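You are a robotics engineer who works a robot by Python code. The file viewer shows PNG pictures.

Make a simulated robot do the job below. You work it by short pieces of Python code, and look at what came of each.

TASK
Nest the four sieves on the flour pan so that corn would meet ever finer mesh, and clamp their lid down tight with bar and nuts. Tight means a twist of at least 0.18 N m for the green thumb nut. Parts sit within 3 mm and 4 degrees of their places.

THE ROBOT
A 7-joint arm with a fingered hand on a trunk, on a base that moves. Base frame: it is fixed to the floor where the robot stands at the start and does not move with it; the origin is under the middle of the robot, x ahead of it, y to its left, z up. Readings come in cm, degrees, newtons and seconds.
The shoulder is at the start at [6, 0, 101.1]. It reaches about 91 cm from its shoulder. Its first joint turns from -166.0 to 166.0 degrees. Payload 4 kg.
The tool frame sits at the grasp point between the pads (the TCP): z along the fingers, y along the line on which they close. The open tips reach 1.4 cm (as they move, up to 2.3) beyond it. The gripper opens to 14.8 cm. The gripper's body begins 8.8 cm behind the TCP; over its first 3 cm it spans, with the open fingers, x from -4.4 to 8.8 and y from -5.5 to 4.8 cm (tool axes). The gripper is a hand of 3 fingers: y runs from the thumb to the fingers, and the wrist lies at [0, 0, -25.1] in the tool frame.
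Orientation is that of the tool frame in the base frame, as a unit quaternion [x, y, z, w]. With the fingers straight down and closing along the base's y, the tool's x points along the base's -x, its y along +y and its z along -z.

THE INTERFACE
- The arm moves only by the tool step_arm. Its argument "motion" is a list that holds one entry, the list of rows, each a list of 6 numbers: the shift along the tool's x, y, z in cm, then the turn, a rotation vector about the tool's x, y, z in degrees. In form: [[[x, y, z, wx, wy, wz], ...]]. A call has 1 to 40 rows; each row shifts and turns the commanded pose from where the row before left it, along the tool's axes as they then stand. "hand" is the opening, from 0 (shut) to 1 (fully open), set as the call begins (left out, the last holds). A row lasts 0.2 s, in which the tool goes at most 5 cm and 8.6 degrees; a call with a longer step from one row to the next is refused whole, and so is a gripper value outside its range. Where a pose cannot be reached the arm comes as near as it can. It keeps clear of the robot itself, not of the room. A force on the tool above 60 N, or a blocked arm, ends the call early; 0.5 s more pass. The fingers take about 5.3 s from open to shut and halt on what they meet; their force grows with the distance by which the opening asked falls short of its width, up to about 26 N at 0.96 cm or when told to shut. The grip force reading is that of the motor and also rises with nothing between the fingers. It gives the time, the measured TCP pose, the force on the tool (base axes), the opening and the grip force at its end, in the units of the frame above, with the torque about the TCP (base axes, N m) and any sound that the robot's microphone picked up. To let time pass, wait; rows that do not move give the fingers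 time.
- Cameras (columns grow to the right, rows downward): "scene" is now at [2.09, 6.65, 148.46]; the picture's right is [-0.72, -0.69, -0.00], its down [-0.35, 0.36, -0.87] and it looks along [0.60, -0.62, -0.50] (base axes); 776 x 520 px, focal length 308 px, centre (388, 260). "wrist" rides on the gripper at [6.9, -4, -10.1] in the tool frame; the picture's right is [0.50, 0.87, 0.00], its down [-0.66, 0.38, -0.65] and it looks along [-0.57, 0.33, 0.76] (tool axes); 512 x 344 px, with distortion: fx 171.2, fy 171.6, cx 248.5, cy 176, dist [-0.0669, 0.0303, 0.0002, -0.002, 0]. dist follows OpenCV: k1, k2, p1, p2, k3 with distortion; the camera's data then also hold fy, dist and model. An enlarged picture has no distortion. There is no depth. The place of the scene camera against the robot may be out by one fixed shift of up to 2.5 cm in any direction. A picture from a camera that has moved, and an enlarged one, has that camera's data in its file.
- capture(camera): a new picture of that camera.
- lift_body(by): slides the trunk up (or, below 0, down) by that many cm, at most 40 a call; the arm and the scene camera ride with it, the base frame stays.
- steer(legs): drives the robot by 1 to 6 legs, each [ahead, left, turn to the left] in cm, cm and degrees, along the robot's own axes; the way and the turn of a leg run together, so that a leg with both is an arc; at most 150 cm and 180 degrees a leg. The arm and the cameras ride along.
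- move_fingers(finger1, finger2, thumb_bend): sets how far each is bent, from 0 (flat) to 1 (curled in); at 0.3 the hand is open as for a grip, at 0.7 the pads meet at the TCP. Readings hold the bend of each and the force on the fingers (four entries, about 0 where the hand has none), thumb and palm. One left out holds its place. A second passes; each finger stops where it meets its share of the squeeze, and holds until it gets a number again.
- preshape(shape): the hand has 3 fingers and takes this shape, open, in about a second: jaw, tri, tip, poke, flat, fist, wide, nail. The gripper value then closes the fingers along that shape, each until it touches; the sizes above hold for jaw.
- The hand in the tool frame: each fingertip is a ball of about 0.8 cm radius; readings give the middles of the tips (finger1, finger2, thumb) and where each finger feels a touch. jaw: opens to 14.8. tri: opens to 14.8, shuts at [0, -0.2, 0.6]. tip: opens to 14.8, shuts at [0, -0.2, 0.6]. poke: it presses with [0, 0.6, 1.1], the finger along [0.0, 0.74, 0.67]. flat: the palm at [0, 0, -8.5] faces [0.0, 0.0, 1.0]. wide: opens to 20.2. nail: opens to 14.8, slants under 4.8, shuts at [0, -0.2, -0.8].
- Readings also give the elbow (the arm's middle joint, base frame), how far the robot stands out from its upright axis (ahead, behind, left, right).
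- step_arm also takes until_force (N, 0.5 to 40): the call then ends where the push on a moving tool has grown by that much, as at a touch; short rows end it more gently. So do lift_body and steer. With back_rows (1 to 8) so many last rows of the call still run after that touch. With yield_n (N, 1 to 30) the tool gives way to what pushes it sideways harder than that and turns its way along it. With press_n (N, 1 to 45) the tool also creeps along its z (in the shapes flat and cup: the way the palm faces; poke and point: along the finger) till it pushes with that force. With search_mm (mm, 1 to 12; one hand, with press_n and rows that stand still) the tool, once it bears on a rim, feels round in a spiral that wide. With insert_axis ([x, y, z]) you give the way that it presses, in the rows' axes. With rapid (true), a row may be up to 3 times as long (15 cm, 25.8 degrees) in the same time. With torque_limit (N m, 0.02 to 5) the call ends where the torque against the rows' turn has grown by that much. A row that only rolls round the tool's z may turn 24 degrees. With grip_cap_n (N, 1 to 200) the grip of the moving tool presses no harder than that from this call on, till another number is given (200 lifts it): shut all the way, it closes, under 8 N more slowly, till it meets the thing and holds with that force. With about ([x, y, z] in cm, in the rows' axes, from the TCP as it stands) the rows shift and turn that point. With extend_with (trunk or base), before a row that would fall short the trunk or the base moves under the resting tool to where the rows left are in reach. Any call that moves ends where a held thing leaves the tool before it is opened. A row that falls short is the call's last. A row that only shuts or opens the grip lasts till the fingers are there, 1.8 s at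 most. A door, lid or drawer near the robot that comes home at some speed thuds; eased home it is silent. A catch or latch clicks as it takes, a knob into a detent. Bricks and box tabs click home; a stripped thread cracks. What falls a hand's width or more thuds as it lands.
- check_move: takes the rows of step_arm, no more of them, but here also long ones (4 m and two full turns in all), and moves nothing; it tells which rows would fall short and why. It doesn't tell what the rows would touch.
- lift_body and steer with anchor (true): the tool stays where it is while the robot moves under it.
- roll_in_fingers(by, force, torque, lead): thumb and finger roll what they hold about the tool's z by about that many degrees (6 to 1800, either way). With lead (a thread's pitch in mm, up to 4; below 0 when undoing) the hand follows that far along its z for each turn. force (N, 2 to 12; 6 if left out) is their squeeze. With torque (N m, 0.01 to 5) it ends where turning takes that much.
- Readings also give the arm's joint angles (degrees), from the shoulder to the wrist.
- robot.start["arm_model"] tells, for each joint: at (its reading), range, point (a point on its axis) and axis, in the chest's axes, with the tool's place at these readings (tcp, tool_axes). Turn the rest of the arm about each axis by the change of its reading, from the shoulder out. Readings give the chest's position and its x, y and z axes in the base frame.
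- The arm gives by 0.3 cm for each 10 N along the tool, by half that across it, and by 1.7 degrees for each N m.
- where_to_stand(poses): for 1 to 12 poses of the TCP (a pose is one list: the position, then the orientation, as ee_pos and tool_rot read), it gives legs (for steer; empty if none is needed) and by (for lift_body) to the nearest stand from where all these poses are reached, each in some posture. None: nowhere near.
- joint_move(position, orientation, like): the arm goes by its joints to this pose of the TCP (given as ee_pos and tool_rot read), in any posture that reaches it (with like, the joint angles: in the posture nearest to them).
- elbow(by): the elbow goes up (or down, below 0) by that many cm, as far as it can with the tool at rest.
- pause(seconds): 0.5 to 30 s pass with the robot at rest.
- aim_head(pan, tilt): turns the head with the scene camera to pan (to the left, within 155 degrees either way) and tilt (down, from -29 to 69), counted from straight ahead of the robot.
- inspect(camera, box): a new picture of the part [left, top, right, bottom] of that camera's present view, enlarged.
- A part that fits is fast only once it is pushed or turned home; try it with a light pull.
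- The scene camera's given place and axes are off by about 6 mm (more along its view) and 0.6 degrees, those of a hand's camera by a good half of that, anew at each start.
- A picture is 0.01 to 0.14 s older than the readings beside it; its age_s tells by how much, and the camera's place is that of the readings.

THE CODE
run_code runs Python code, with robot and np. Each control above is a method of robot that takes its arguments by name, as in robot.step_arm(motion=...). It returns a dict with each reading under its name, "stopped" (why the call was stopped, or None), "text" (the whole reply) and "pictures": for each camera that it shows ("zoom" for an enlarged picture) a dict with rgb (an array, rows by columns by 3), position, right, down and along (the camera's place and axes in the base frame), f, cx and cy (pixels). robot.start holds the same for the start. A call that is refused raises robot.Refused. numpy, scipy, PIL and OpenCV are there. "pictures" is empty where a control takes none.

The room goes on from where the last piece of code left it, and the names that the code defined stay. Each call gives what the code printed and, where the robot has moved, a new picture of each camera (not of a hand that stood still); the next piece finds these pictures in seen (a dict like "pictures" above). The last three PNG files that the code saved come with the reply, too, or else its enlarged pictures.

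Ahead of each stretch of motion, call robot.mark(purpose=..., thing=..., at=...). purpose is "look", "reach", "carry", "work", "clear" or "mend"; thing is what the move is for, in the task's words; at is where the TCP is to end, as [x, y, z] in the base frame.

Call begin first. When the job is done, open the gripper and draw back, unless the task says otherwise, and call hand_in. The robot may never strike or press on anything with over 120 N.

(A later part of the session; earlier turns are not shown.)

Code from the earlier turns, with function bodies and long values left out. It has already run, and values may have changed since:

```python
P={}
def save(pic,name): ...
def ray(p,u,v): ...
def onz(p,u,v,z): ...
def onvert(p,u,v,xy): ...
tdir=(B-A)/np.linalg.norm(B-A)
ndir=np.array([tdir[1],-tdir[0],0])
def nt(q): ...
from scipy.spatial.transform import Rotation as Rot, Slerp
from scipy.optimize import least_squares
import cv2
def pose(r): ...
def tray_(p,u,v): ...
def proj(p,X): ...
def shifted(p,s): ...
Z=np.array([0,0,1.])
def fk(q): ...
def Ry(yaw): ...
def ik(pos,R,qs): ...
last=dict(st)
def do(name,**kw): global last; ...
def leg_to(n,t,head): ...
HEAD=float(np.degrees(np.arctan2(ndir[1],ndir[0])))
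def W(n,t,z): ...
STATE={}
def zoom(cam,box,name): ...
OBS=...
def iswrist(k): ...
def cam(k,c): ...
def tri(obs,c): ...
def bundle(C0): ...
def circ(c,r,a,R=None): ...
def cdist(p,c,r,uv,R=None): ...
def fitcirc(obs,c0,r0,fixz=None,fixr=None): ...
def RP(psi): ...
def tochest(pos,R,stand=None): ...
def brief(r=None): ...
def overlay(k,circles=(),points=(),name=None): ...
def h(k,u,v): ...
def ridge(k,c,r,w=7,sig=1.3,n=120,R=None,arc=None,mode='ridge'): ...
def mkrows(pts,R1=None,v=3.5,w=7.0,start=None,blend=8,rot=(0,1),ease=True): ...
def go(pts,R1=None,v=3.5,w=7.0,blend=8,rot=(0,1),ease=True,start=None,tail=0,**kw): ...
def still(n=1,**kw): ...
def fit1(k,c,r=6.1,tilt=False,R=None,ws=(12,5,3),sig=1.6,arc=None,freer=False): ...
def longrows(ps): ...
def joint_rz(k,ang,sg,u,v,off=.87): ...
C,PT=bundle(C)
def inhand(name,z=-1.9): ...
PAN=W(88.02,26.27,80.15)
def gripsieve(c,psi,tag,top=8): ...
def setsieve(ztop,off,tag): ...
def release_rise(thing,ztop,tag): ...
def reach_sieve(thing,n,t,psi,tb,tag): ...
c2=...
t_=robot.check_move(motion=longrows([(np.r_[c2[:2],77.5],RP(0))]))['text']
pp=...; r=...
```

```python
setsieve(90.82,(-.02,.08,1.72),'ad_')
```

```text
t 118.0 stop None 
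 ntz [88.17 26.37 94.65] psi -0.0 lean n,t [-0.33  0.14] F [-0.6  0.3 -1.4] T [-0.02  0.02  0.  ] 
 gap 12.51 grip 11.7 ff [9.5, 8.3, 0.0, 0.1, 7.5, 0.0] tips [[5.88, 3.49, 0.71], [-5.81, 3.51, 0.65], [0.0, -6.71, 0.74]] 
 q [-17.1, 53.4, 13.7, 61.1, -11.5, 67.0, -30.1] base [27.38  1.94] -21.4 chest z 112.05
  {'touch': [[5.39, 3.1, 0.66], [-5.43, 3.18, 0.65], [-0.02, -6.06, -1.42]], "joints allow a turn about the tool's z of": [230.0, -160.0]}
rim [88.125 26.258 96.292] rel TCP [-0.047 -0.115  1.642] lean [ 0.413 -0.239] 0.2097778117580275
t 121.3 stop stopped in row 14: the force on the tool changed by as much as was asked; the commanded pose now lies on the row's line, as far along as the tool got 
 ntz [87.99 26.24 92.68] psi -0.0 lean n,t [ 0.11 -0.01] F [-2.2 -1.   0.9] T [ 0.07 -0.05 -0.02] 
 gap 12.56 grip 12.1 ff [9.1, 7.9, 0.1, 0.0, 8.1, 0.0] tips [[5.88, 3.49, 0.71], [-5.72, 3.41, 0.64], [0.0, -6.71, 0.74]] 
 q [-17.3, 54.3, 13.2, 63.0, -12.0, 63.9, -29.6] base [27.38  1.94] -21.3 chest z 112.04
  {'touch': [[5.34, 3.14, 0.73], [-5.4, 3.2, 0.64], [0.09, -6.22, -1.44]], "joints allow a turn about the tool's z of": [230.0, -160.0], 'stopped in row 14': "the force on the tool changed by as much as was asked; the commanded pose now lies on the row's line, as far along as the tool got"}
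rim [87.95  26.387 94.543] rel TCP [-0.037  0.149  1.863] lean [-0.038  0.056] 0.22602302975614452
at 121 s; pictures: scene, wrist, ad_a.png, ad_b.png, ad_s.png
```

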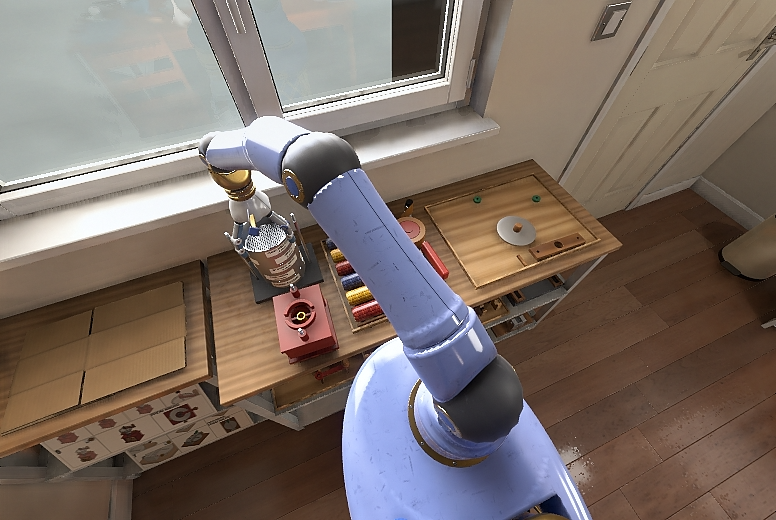

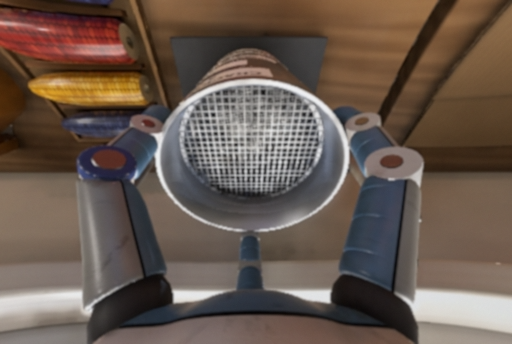

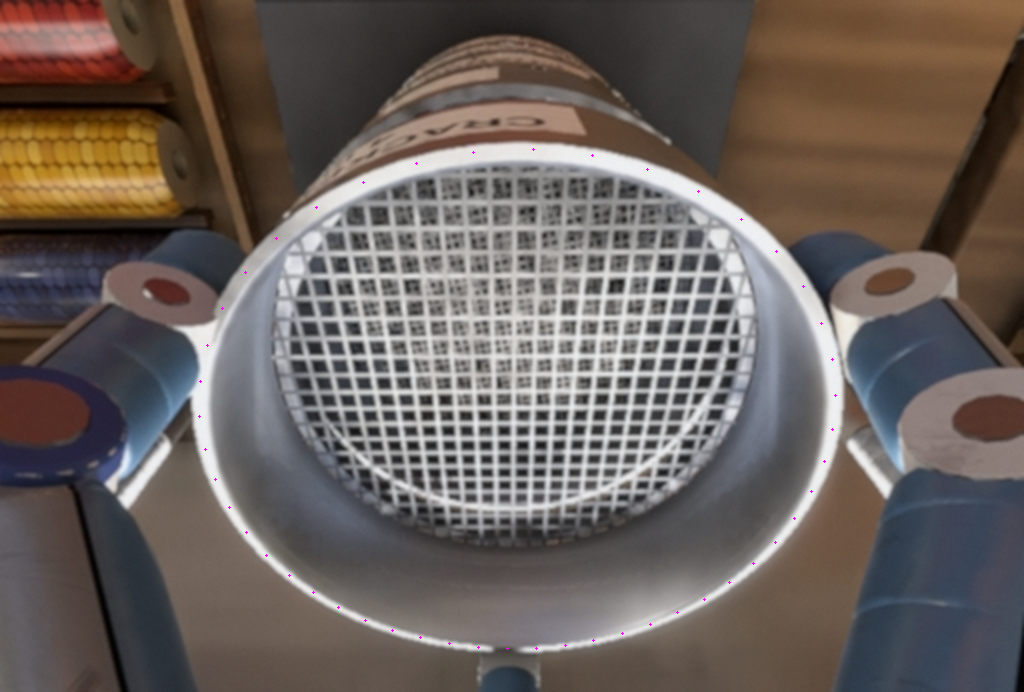

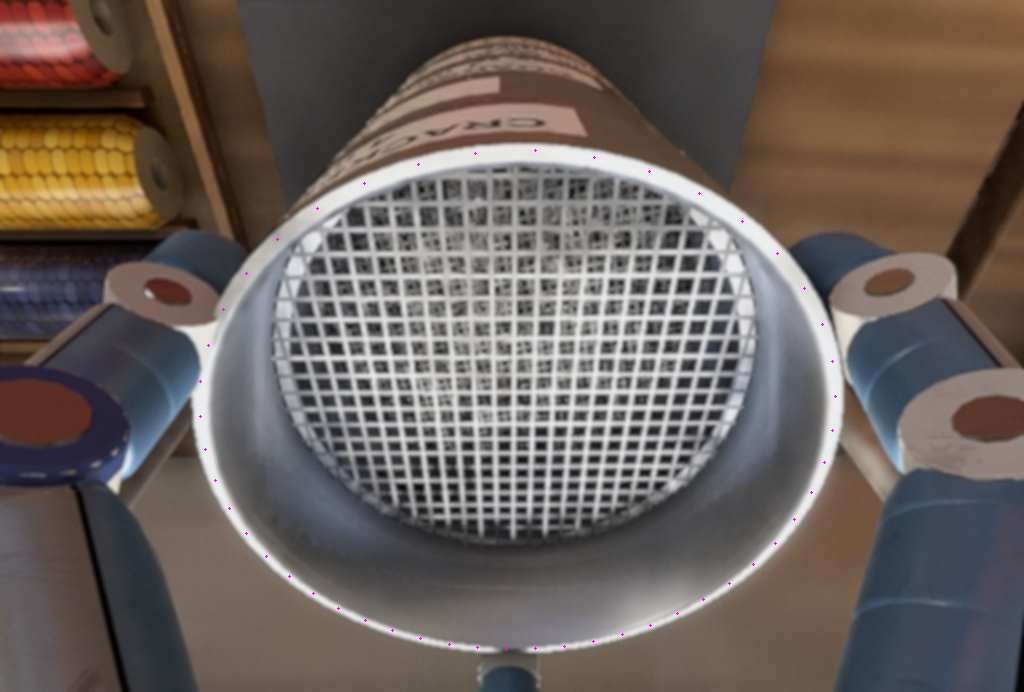

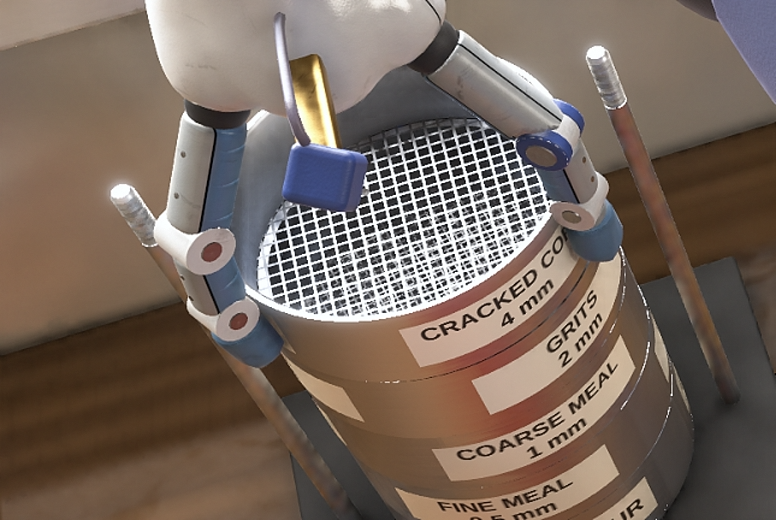

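```python
release_rise('cracked corn sieve (4 mm)',94.42,'ae_w')
OBS['knob'].append(('p_lid',290,203));OBS['barR'].append(('p_bar',147,91));OBS['bar_br'].append(('p_bar',133,202));OBS['bar_fr'].append(('p_bar',50,16))
OBS['nut1']+=[('v_nut',246.5,188),('aa_nut',251,191)]
def blob(k,uv,rad=26,thr=245):
    g=P[k]['rgb'].min(2);m=(g>=thr).astype(np.uint8);m=cv2.morphologyEx(m,cv2.MORPH_OPEN,cv2.getStructuringElement(cv2.MORPH_ELLIPSE,(19,19)))
    yy,xx=np.nonzero(m);s=(xx-uv[0])**2+(yy-uv[1])**2<rad**2;return xx[s].mean(),yy[s].mean(),s.sum()
for n,ks in(('postR',['o_pR','u_wR','z_wR','ae_wR']),('postL',['o_pL','u_wL','z_wL','ae_wL'])):
    for k in ks:
        u,v,a=blob(k,proj(cam(k,C),PT[n])[0],40);u,v,a=blob(k,(u,v),22);print(k,round(u,1),round(v,1),a,nt(onz(cam(k,C),u,v,97.42)));OBS[n].append((k,u,v))
OBS['postL'].append(('y_thr',303,274))
print('knob',nt(tri(OBS['knob'][3:],C)))
lid={'p_lid':[(85,235),(108,155),(190,50),(446,50),(405,165),(300,268),(100,285)],'f_w2':[h('',*q)[1:] for q in[(456,355),(480,305),(535,292),(660,345),(725,455),(700,510),(650,523),(520,470)]]}
c,r_,e=fitcirc(lid,W(74.2,-47.05,76.2),6.2);print('lid',nt(c),r_,e)
print('reach',[(j,round(np.linalg.norm(fk(np.array([0,45,0,j,0,45,0.]))[2][5]-[6,0,0]),1)) for j in(2,20,30,40,54)])
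print(robot.check_move(motion=longrows([(W(80,-10,100),RP(0)),(W(74.2,-47.05,88),RP(0)),(W(74.2,-47.05,78),RP(0))]))['text'])
```

```text
t 122.8 stop None 
 ntz [88.   26.27 92.64] psi -0.0 lean n,t [0. 0.] F [-0.4 -0.  -0.5] T [-0.02 -0.01  0.02] 
 gap 14.78 grip 0.0 ff [0.0, 0.1, 0.0, 0.0, 0.1, 0.0] tips [[7.08, 4.12, 0.58], [-7.04, 4.08, 0.61], [0.08, -8.06, 0.58]] 
 q [-17.4, 54.3, 13.2, 63.0, -12.0, 63.9, -29.6] base [27.38  1.94] -21.4 chest z 112.05
  {'mean force': [-0.55, -0.18, 0.13], "joints allow a turn about the tool's z of": [230.0, -160.0]}
t 124.0 stop None 
 ntz [ 88.09  26.31 102.09] psi -0.0 lean n,t [ 0.11 -0.01] F [-0.   0.4  1.1] T [ 0.02 -0.02  0.04] 
 gap 14.7 grip 0.0 ff [0.0, 0.0, 0.0, 0.0, 0.0, 0.1] tips [[7.08, 4.12, 0.58], [-7.07, 4.08, 0.61], [0.0, -8.17, 0.57]] 
 q [-17.6, 49.2, 14.0, 55.7, -10.9, 76.2, -30.6] base [27.38  1.94] -21.4 chest z 112.05
  {"joints allow a turn about the tool's z of": [220.0, -150.0]}
top rim [87.993 26.299 94.467] [-0.504  0.45 ] 0.1979164316797649 113
o_pR 219.4 223.6 814 [88.061 18.323 97.42 ]
code40:6: RuntimeWarning: Mean of empty slice.
  yy,xx=np.nonzero(m);s=(xx-uv[0])**2+(yy-uv[1])**2<rad**2;return xx[s].mean(),yy[s].mean(),s.sum()
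numpy/_core/_methods.py:144: RuntimeWarning: invalid value encountered in scalar divide
  ret = ret.dtype.type(ret / rcount)
u_wR nan nan 0 [nan nan nan]
z_wR nan nan 0 [nan nan nan]
ae_wR 222.5 216.0 764 [88.074 18.194 97.42 ]
o_pL nan nan 0 [nan nan nan]
u_wL 233.5 220.6 679 [87.875 34.204 97.42 ]
z_wL 244.3 212.9 733 [87.98  34.155 97.42 ]
ae_wL nan nan 0 [nan nan nan]
knob [ 74.371 -47.264  78.548]
lid [ 74.468 -47.36   76.169] 6.269821222184845 0.49894523523974543
reach [(2, np.float64(66.1)), (20, np.float64(66.3)), (30, np.float64(65.7)), (40, np.float64(64.5)), (54, np.float64(62.1))]
every row is in reach
fingertips at the last pose, as now bent (base frame): [[51.2, -62.3, 77.3], [60.2, -73.3, 77.3], [46.2, -75.5, 77.3]]
at 124 s; pictures: scene, wrist, ae_wR.png, ae_wL.png, ae_w.png
```

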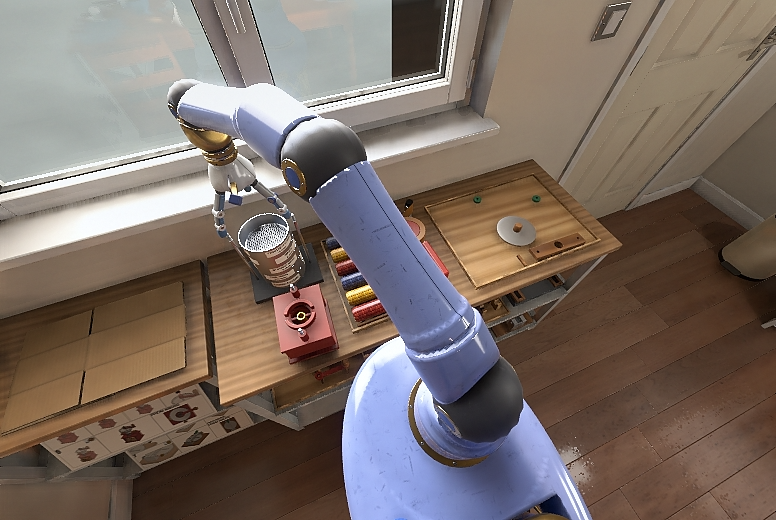

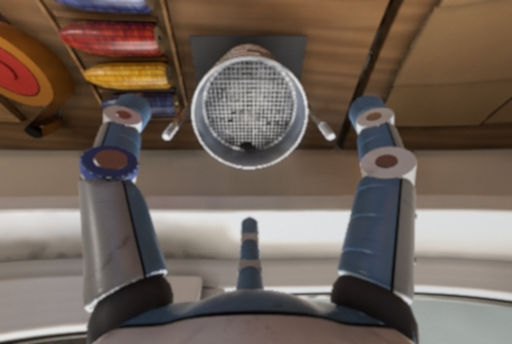

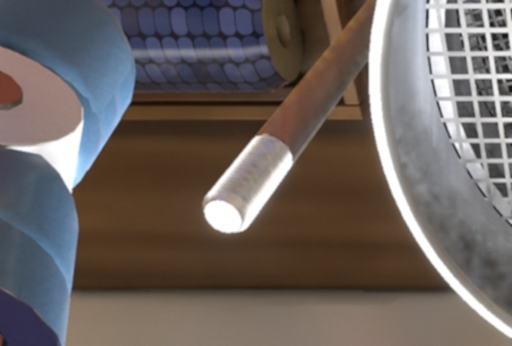

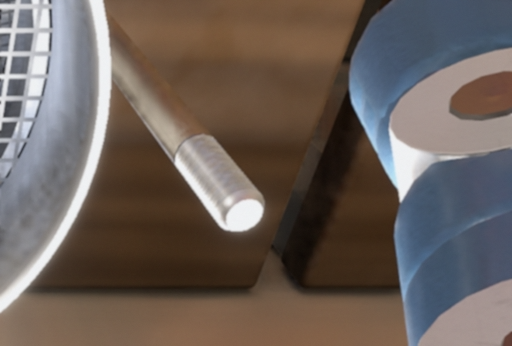

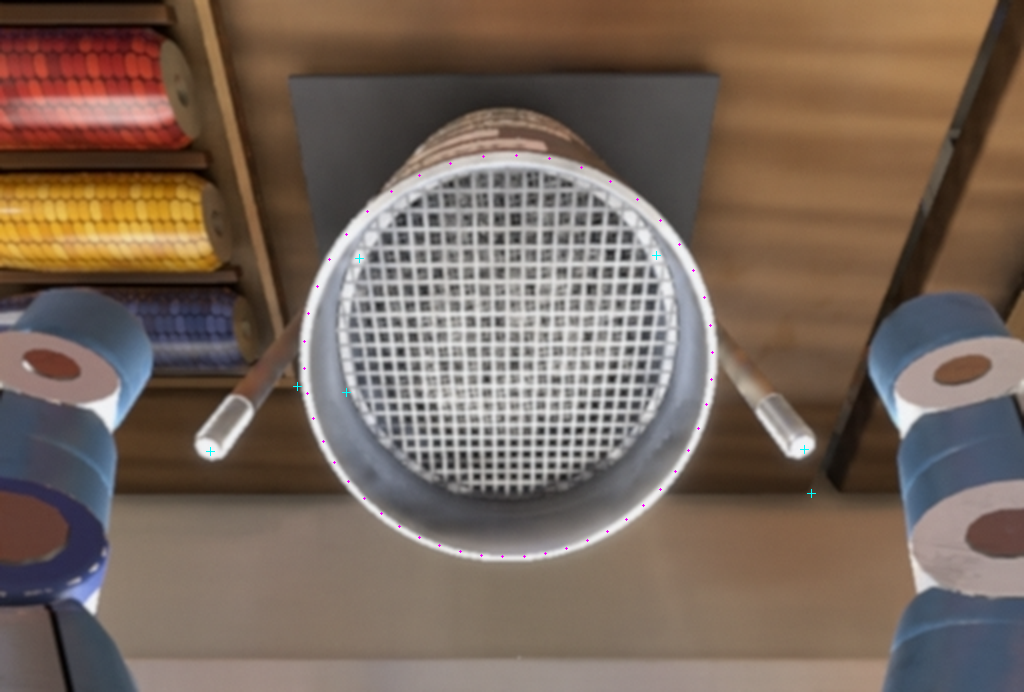

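```python
for n in('postL','postR'):OBS[n]=[o for o in OBS[n] if np.isfinite(o[1])]
OBS['postL']+=[('o_pL',248.5,219),('ae_wL',244,215)]
Cold=C.copy();C,PT=bundle(C)
LID,r_,e=fitcirc(lid,W(74.2,-47.05,76.2),6.2);print('lid',nt(LID),r_,e)
robot.mark(purpose='reach',thing='lid',at=[LID[0],LID[1],78.0])
r=go([W(86,8,102),W(80,-20,97),np.r_[LID[:2],89],np.r_[LID[:2],82.5]],RP(0),v=4.5,blend=8,hand=0.38)
zoom('wrist',[150,40,350,200],'af_w');overlay('af_w',[(LID,6.25)],PT.values())
```

```text
C [ 0.594  0.894  0.042 -0.412  0.565 -0.062  0.199 -0.527  0.242 -0.091  0.172  0.043 -0.01  -0.011 -0.113] 
sd [0.309 0.439 0.478 0.493 0.367 0.343 0.07  0.086 0.059 0.051 0.073 0.097 0.158 0.108 0.084] 
hand [ 6.674 -4.721  0.86   7.838 -1.588  0.837] rms 0.6008244887092256 4.487208783898382
nut1 [ 91.45 -43.03  76.5 ] [0.07 0.07 0.12]
knob [ 74.43 -47.31  78.73] [0.06 0.07 0.12]
trayBR [ 95.9  -70.5   75.54] [0.2  0.38 0.29]
nut2 [ 83.73 -62.32  76.69] [0.11 0.22 0.19]
barL [ 64.03 -47.53  77.33] [0.06 0.1  0.13]
barR [ 64.02 -63.59  76.24] [0.07 0.08 0.12]
barC [ 63.98 -55.55  76.79] [0.06 0.1  0.13]
bar_bl [ 66.05 -45.92  77.32] [0.06 0.1  0.14]
bar_fl [ 62.06 -45.86  77.3 ] [0.06 0.08 0.13]
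bar_fr [ 62.04 -65.29  76.02] [0.07 0.08 0.12]
bar_br [ 66.01 -65.27  76.05] [0.07 0.09 0.13]
trayFR [ 60.96 -70.5   75.67] [0.09 0.23 0.21]
tabFR [ 57.21 -76.87  74.22] [0.09 0.4  0.34]
postL [88.02 34.24 97.44] [0.08 0.06 0.12]
postR [88.05 18.28 97.46] [0.08 0.08 0.14]
footL [87.95 34.31 76.03] [0.29 0.08 0.31]
footR [88.07 18.34 76.07] [0.14 0.08 0.17]
standBR [95.7  16.29 75.58] [0.35 0.14 0.36]
stud [73.05 23.69 89.68] [0.18 0.07 0.22]
millBR [74.21 17.64 84.29] [0.18 0.08 0.24]
millBL [74.81 29.56 84.45] [0.2  0.07 0.24]
tabBL [103.86  48.49  74.35] [0.45 0.09 0.38]
cornBL [95.27 13.37 75.84] [0.3  0.13 0.33]
lid [ 74.507 -47.348  76.187] 6.266672669680508 0.4634155339698051
t 128.7 stop None 
 ntz [ 74.54 -47.34  82.24] psi -0.0 lean n,t [0. 0.] F [ 0.3 -0.1 -1.4] T [ 0.02 -0.   -0.03] 
 gap 5.75 grip 0.2 ff [0.1, 0.0, 0.0, 0.1, 0.0, 0.0] tips [[3.16, 1.74, 0.52], [-3.05, 1.81, 0.64], [0.01, -3.55, 0.6]] 
 q [52.5, 74.8, 7.7, 40.1, -8.2, 65.5, -107.1] base [27.38  1.94] -21.4 chest z 112.05
  {"joints allow a turn about the tool's z of": [300.0, -70.0]}
at 129 s; pictures: scene, wrist, af_w.png
```

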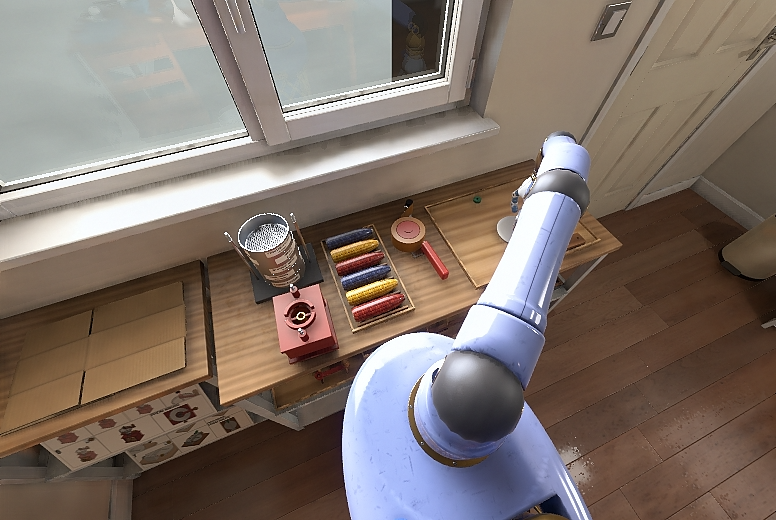

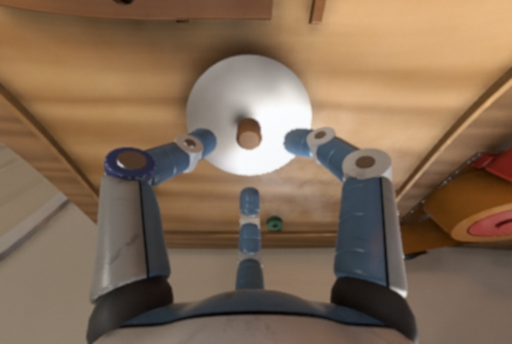

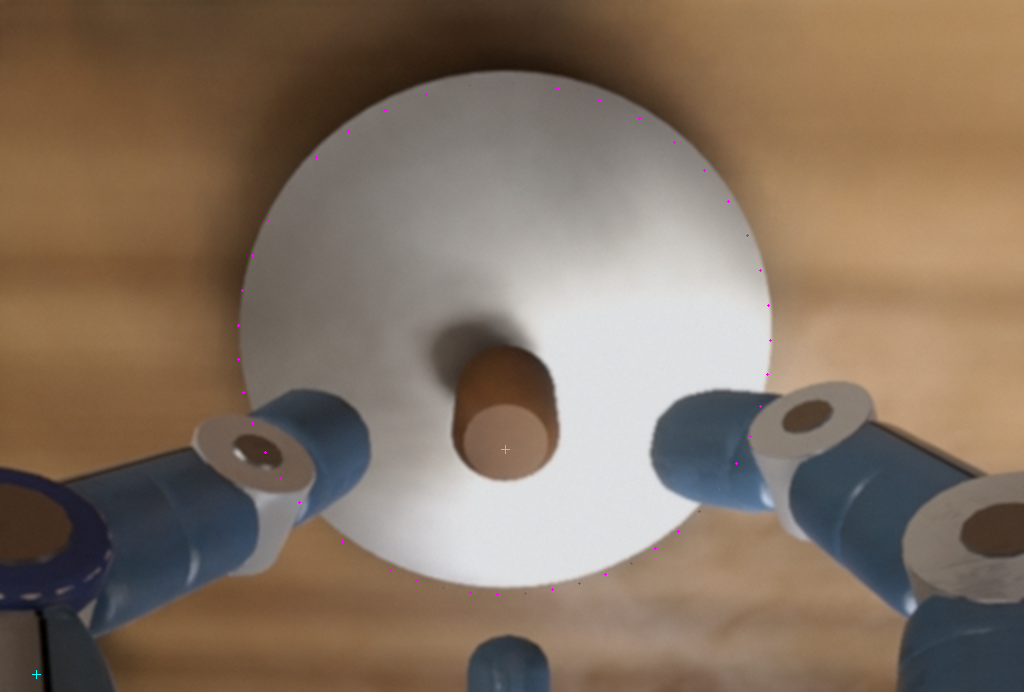

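```python
zoom('wrist',[60,0,340,60],'af_bar')
def fitedge(k,c,r,tilt=False,ws=(12,5,3),sig=1.0,mode='edge',arc=None):
    R=Rot.identity();c=np.array(c,float)
    for w in ws:
        uv=ridge(k,c,r,w,sig,R=R,mode=mode,arc=arc);p=cam(k,C)
        f=lambda x:np.r_[cdist(p,x[:3],r,uv,Rot.from_rotvec(np.radians([x[3],x[4],0]))*R),x[3:]*(1e-3 if tilt else 1e3)]
        if tilt: s=least_squares(f,np.r_[c,0,0],loss='cauchy',f_scale=.6);x=s.x
        else: s=least_squares(lambda x:f(np.r_[x,0,0]),c,loss='cauchy',f_scale=.6);x=np.r_[s.x,0,0]
        c=x[:3];R=Rot.from_rotvec(np.radians([x[3],x[4],0]))*R
    return c,R,np.median(abs(s.fun)),uv[abs(s.fun[:-2])<1.0]
c,R_,e,uv=fitedge('af_w',LID-ndir*.2,6.22);print('lid',nt(c),e,len(uv))
kn=onz(cam('af_w',C),*h('',505,441)[1:],78.72);print('knob',nt(kn))
c=(c+kn)/2
pp,RR=pose(last)
r=go([np.r_[c[:2],81],np.r_[c[:2],78.0]],RP(0),v=1.2,blend=.5)
if not r['stopped'] and abs(r['ft_force'][2])<3:
    r=still(2,hand=0.10,grip_cap_n=12)
    pp,RR=pose(last);up=RR.inv().apply(Z)
    if min(np.array(r['finger forces'])[[0,1,4]])>4:
        r=do('step_arm',motion=[[list(up*d)+[0,0,0] for d in(.1,.2,.3,.5,.8,.8,.4)]]);brief()
def lidhand(tag,dz=1.8):
    pp,RR=pose(last);zoom('wrist',[130,40,370,230],tag)
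    c,R_,e,uv=fitedge(tag,pp-Z*dz,6.22,tilt=True,ws=(16,10,5,3));print('lid',nt(c),'rel',nt(c-pp),'lean',np.degrees(nt(R_.apply(Z))[:2]),e,len(uv));overlay(tag,[(c,6.22,R_)],[c+R_.apply(Z)*2.5]);return c,R_
lidhand('ag_w')
```

```text
lid [ 74.296 -47.325  76.115] 0.2328612768749292 104
knob [ 74.225 -47.328  78.72 ]
t 130.2 stop None 
 ntz [ 74.03 -47.16  78.04] psi -0.0 lean n,t [0. 0.] F [-0.4  0.7 -0.1] T [-0.02 -0.02 -0.03] 
 gap 5.75 grip 0.0 ff [0.0, 0.0, 0.0, 0.0, 0.1, 0.0] tips [[3.16, 1.74, 0.52], [-3.05, 1.81, 0.64], [0.01, -3.55, 0.6]] 
 q [52.7, 78.7, 7.6, 39.7, -8.4, 62.0, -107.3] base [27.38  1.94] -21.4 chest z 112.05
  {"joints allow a turn about the tool's z of": [300.0, -70.0]}
t 131.7 stop None 
 ntz [ 74.05 -47.16  78.01] psi -0.0 lean n,t [0. 0.] F [ 0.4 -0.4 -0.3] T [ 0.01 -0.03 -0.01] 
 gap 2.17 grip 8.2 ff [5.4, 7.0, 0.0, 0.0, 7.3, 0.0] tips [[1.4, 0.75, 0.52], [-1.62, 1.05, 0.55], [-0.02, -1.64, 0.46]] 
 q [52.7, 78.7, 7.6, 39.7, -8.4, 61.9, -107.3] base [27.38  1.94] -21.4 chest z 112.05
  {'mean force': [0.13, -0.18, 0.14], 'touch': [[0.81, 0.6, 0.51], [-1.11, 0.65, 0.52], [0.02, -1.05, 0.51]], "joints allow a turn about the tool's z of": [300.0, -70.0]}
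t 133.5 stop None 
 ntz [ 74.12 -47.27  81.16] psi -0.0 lean n,t [0. 0.] F [-0.1 -0.3 -1.3] T [-0.04  0.02 -0.03] 
 gap 2.15 grip 11.4 ff [8.6, 10.2, 0.0, 0.0, 10.7, 0.0] tips [[1.38, 0.79, 0.5], [-1.48, 0.92, 0.53], [-0.02, -1.64, 0.46]] 
 q [52.9, 74.8, 7.7, 41.8, -8.3, 63.7, -107.3] base [27.38  1.94] -21.4 chest z 112.05
  {'touch': [[0.93, 0.54, 0.41], [-1.08, 0.68, 0.54], [-0.05, -1.05, 0.44]], "joints allow a turn about the tool's z of": [300.0, -70.0]}
lid [ 74.258 -47.471  79.526] rel [ 0.137 -0.196 -1.634] lean [ 0.07  -1.292] 0.048789245626421986 90
at 134 s; pictures: scene, wrist, af_bar.png, ag_w.png
```

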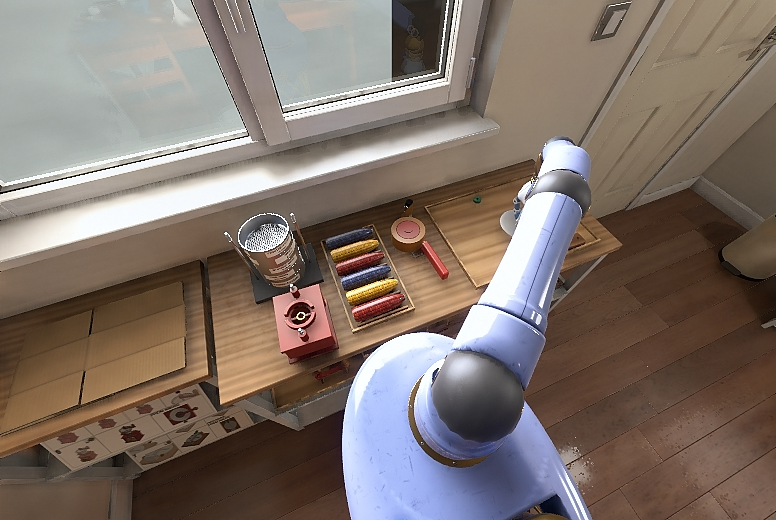

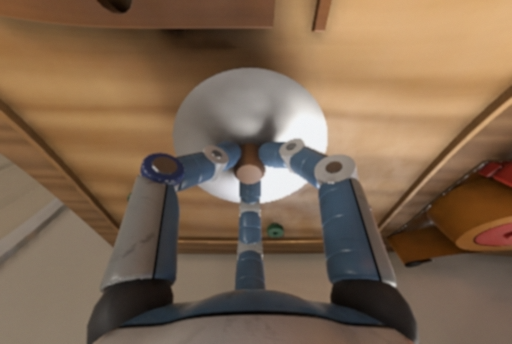

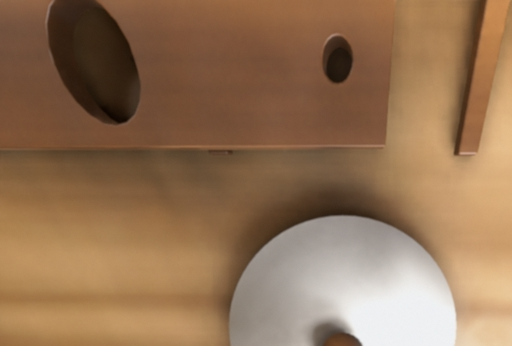

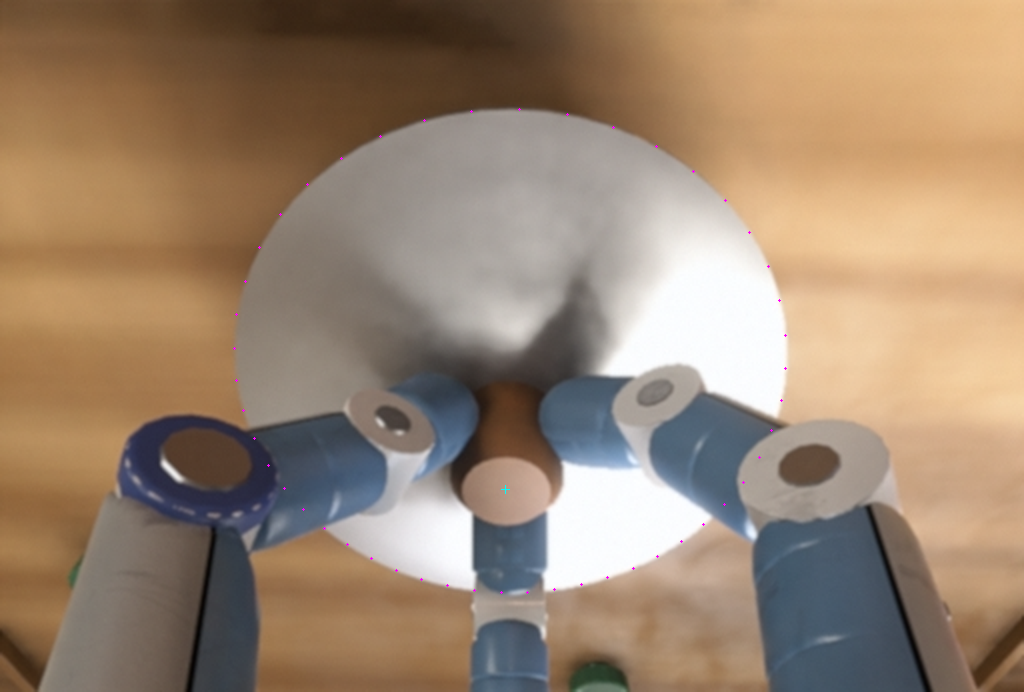

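```python
ks={STATE[k]['time']:k for k in P if k in STATE and iswrist(k)}.values()
D=[];RS=[]
for k in ks:
    pp,RR=pose(STATE[k]);p=P[k];D.append(RR.inv().apply(p['position']-pp));RS.append((RR.inv()*Rot.from_matrix(np.array([p['right'],p['down'],p['along']]).T)).as_quat())
CT=np.mean(D,0);CR=Rot.from_quat(RS).mean();print(len(D),CT,np.std(D,0),CR.as_matrix().T,np.degrees((Rot.from_quat(RS)*CR.inv()).as_rotvec()).std(0))
cam0=cam
def cam(k,c):
    # hand camera tied rigidly to the TCP reading, so that things in one picture compare exactly with the TCP
    if not iswrist(k): return cam0(k,c)
    p=dict(P[k]);pp,RR=pose(STATE[k]);M=(RR*CR).as_matrix()
    p['position']=pp+RR.apply(CT)+M@c[9:12];M=M@Rot.from_rotvec(np.radians(c[12:15])).as_matrix();p['right'],p['down'],p['along']=M.T;return p
c,R_=lidhand('ag_w');off=nt(c-pose(last)[0])
robot.mark(purpose='carry',thing='lid',at=W(88,26.3,96.5).tolist())
pp,RR=pose(last)
r=go([pp+W(0,3,9),W(84,3,102.5),W(88.0-off[0],26.27-off[1],102)],RP(0),v=3,blend=10)
c,R_=lidhand('ah_w');zoom('scene',[205,185,335,285],'ah_s')
```

```text
35 [  6.88   -4.003 -10.045] [0.082 0.099 0.087] [[ 0.5    0.866 -0.   ]
 [-0.655  0.378 -0.654]
 [-0.566  0.327  0.757]] [0.076 0.086 0.104]
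lid [ 74.212 -47.31   79.433] rel [ 0.091 -0.036 -1.727] lean [-0.015 -1.308] 0.052055951829393904 90
t 139.9 stop None 
 ntz [ 87.89  26.45 102.27] psi -0.2 lean n,t [-0.1   0.12] F [-0.6  1.  -1.5] T [-0.03 -0.02 -0.01] 
 gap 2.15 grip 12.2 ff [7.9, 10.0, 0.0, 0.0, 12.1, 0.1] tips [[1.38, 0.79, 0.5], [-1.68, 0.97, 0.56], [-0.02, -1.64, 0.46]] 
 q [-17.2, 48.9, 14.9, 56.2, -11.3, 76.1, -30.2] base [27.38  1.94] -21.4 chest z 112.05
  {'touch': [[0.86, 0.55, 0.55], [-1.04, 0.65, 0.49], [0.01, -1.15, 0.52]], "joints allow a turn about the tool's z of": [220.0, -150.0]}
lid [ 87.967  26.393 100.57 ] rel [ 0.08  -0.052 -1.7  ] lean [-0.347 -1.455] 0.03188056101133784 81
at 140 s; pictures: scene, wrist, ag_w.png, ah_w.png, ah_s.png
```

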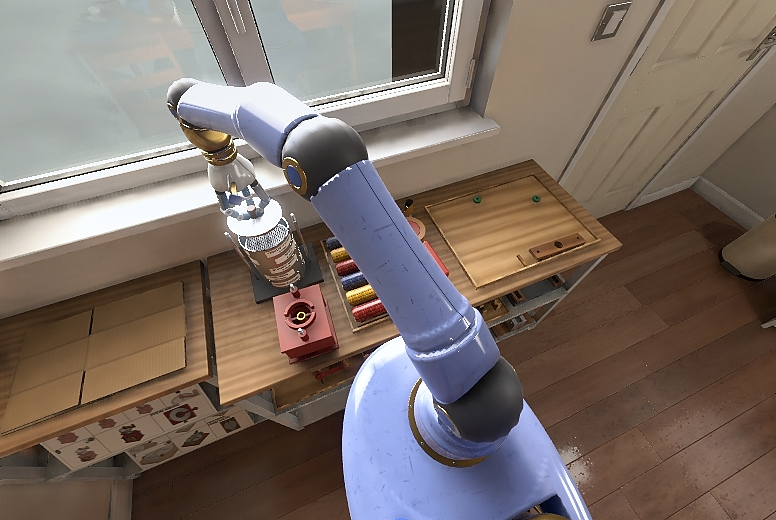

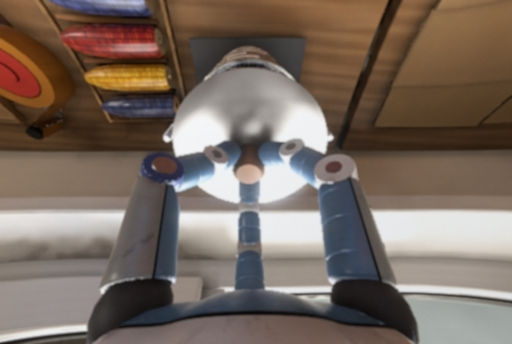

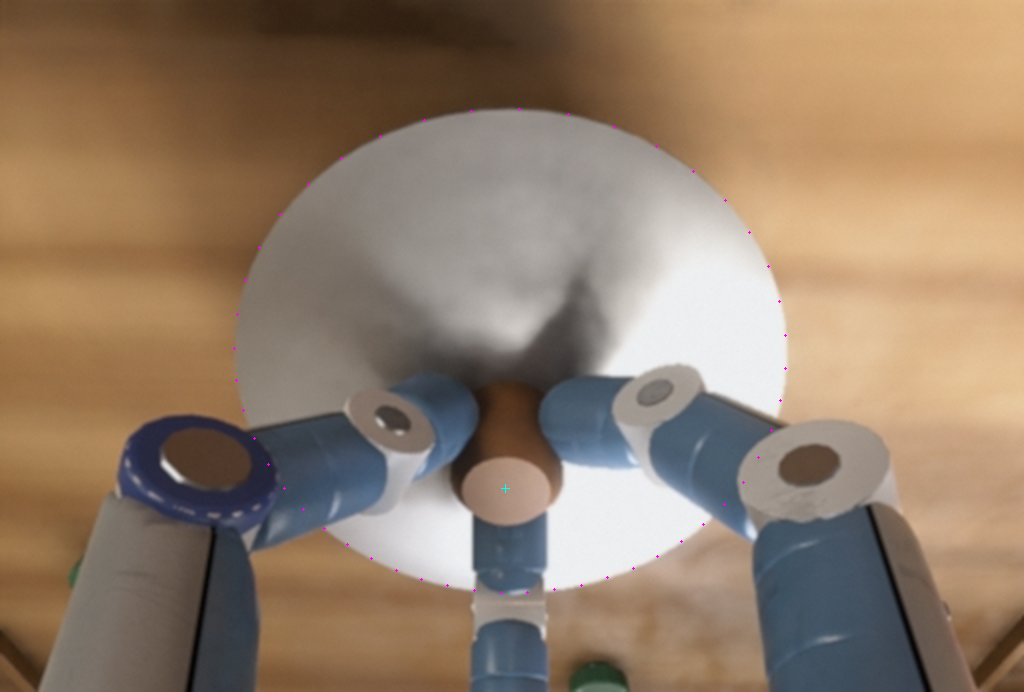

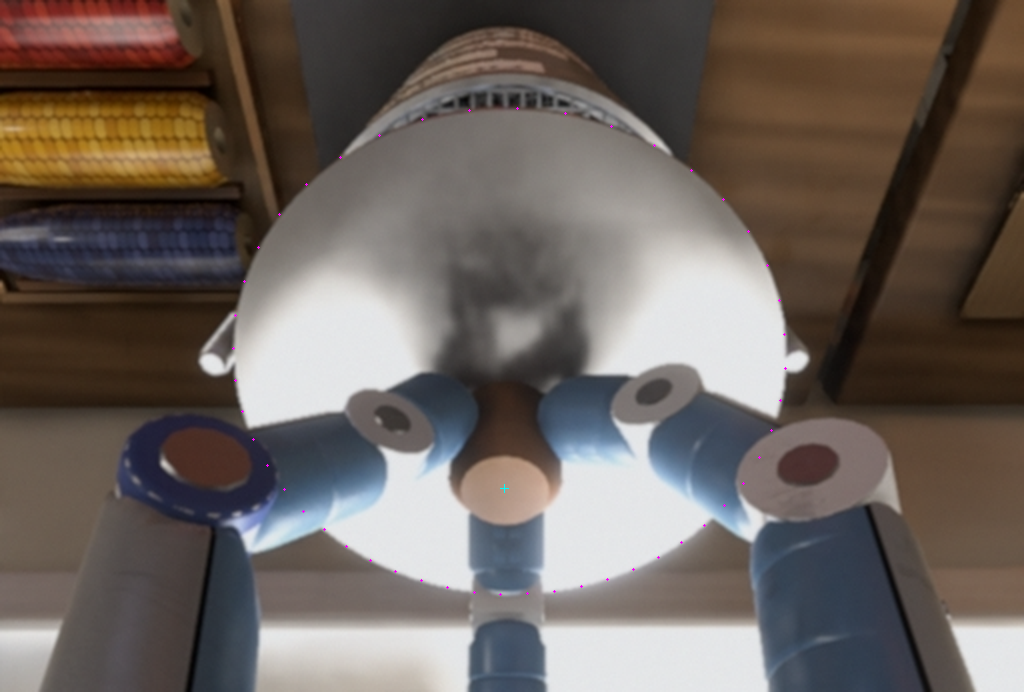

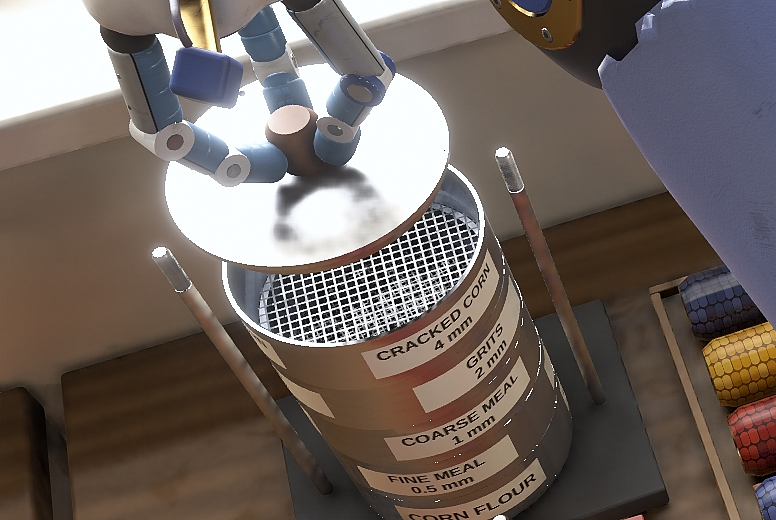

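```python
a=onz(cam('ah_w',C),*h('',213,362)[1:],97.44);b=onz(cam('ah_w',C),*h('',796,357)[1:],97.44);print(nt(a),nt(b))
tgt=((a+b)/2+PAN)/2;d=tgt-c;d[2]=0;d+=tdir*.04;print(nt(d))
pp,RR=pose(last);R1=Rot.from_rotvec(np.radians(-1.3)*ndir)*RR
r=go([pp+d-Z*3.9],R1,v=1.3)
pp,RR=pose(last)
r=go([pp-Z*2.8],None,v=.2,ease=False,until_force=7)
c,R_=lidhand('ai_w');zoom('scene',[215,200,325,285],'ai_s')
```

```text
[88.094 18.299 97.44 ] [87.983 34.342 97.44 ]
[ 0.062 -0.058  0.   ]
t 141.5 stop None 
 ntz [88.01 26.16 98.23] psi -0.0 lean n,t [ 0.04 -0.92] F [ 0.6  0.  -1.4] T [ 0.02  0.02 -0.01] 
 gap 2.14 grip 12.2 ff [7.6, 9.8, 0.1, 0.1, 12.2, 0.1] tips [[1.39, 0.82, 0.51], [-1.68, 0.97, 0.56], [-0.02, -1.64, 0.46]] 
 q [-17.4, 51.0, 14.0, 59.1, -12.3, 71.4, -29.7] base [27.38  1.94] -21.4 chest z 112.05
  {'touch': [[0.9, 0.5, 0.52], [-1.17, 0.6, 0.54], [-0.02, -1.19, 0.52]], "joints allow a turn about the tool's z of": [220.0, -160.0]}
t 144.2 stop stopped in row 11: the force on the tool changed by as much as was asked; the commanded pose now lies on the row's line, as far along as the tool got 
 ntz [87.9  26.21 96.83] psi -0.0 lean n,t [-0.1  -1.26] F [-0.   1.7 -0.6] T [0.   0.05 0.03] 
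 gap 2.1 grip 12.3 ff [8.2, 10.0, 0.0, 0.0, 12.7, 0.0] tips [[1.39, 0.82, 0.51], [-1.54, 0.88, 0.46], [-0.02, -1.64, 0.46]] 
 q [-17.7, 52.1, 13.7, 59.8, -12.7, 70.1, -29.3] base [27.38  1.94] -21.4 chest z 112.04
  {'touch': [[1.03, 0.51, 0.49], [-1.06, 0.62, 0.53], [0.01, -1.05, 0.55]], "joints allow a turn about the tool's z of": [220.0, -160.0], 'stopped in row 11': "the force on the tool changed by as much as was asked; the commanded pose now lies on the row's line, as far along as the tool got"}
lid [87.978 26.134 95.142] rel [ 0.078 -0.081 -1.688] lean [-0.624  1.509] 0.043502577397380955 83
at 144 s; pictures: scene, wrist, ai_w.png, ai_s.png
```

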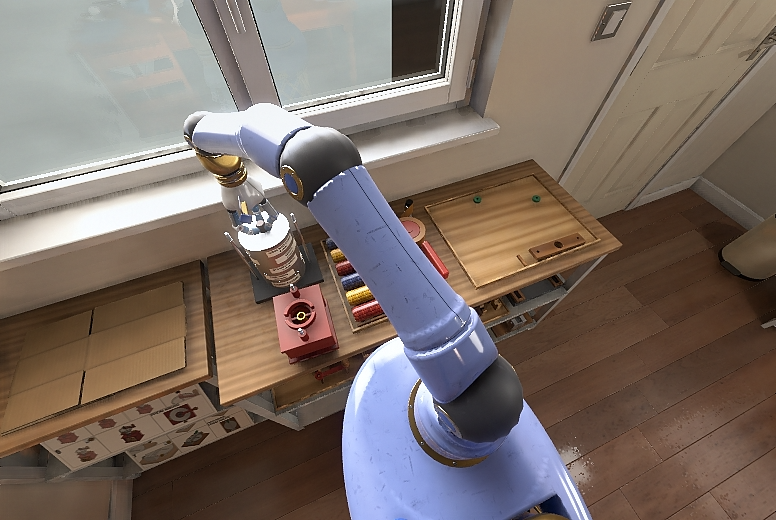

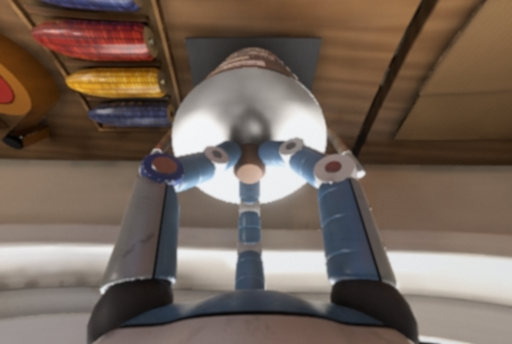

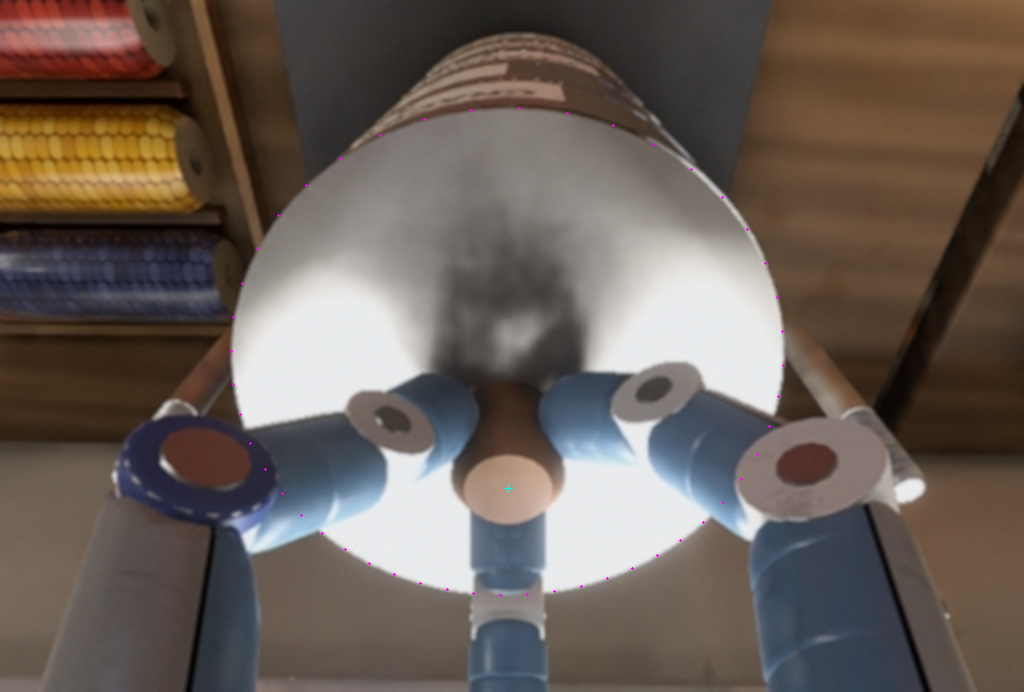

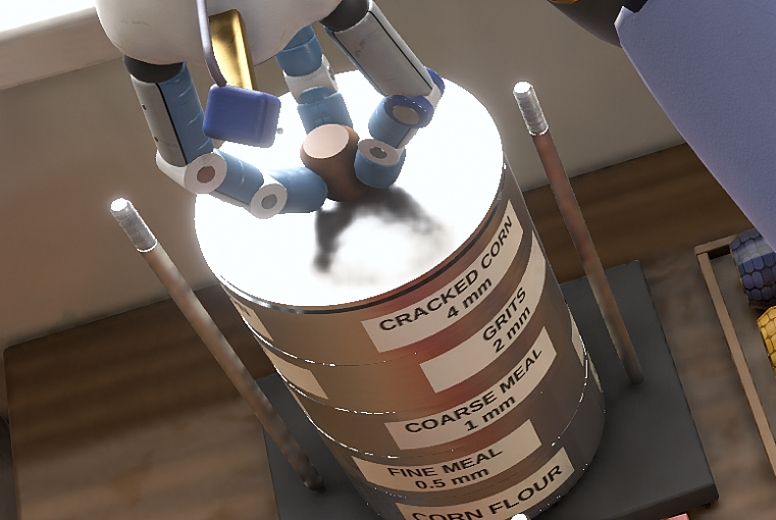

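```python
robot.mark(purpose='work',thing='lid',at=W(87.95,26.35,96.4).tolist())
pp,RR=pose(last)
r=go([pp+W(.03,.14,-.1),pp+W(.03,.14,-1.1)],None,v=.1,blend=.05,ease=False,until_force=9)
c,R_=lidhand('aj_w');zoom('scene',[228,215,308,275],'aj_s')
```

```text
t 146.7 stop stopped in row 10: the force on the tool changed by as much as was asked; the commanded pose now lies on the row's line, as far along as the tool got 
 ntz [88.02 26.18 96.48] psi 0.1 lean n,t [-0.11 -1.37] F [0.5 0.5 2.4] T [ 0.02 -0.    0.04] 
 gap 2.1 grip 11.8 ff [8.8, 10.6, 0.0, 0.1, 13.5, 0.0] tips [[1.39, 0.82, 0.51], [-1.67, 0.78, 0.49], [-0.02, -1.64, 0.46]] 
 q [-17.8, 52.6, 13.7, 59.5, -12.7, 69.9, -29.3] base [27.38  1.94] -21.4 chest z 112.04
  {'touch': [[0.92, 0.46, 0.48], [-1.18, 0.59, 0.57], [0.05, -1.18, 0.5]], "joints allow a turn about the tool's z of": [220.0, -160.0], 'stopped in row 10': "the force on the tool changed by as much as was asked; the commanded pose now lies on the row's line, as far along as the tool got"}
lid [87.981 26.119 94.774] rel [-0.041 -0.057 -1.706] lean [-1.716  0.573] 0.25696224245837296 88
at 147 s; pictures: scene, wrist, aj_w.png, aj_s.png
```

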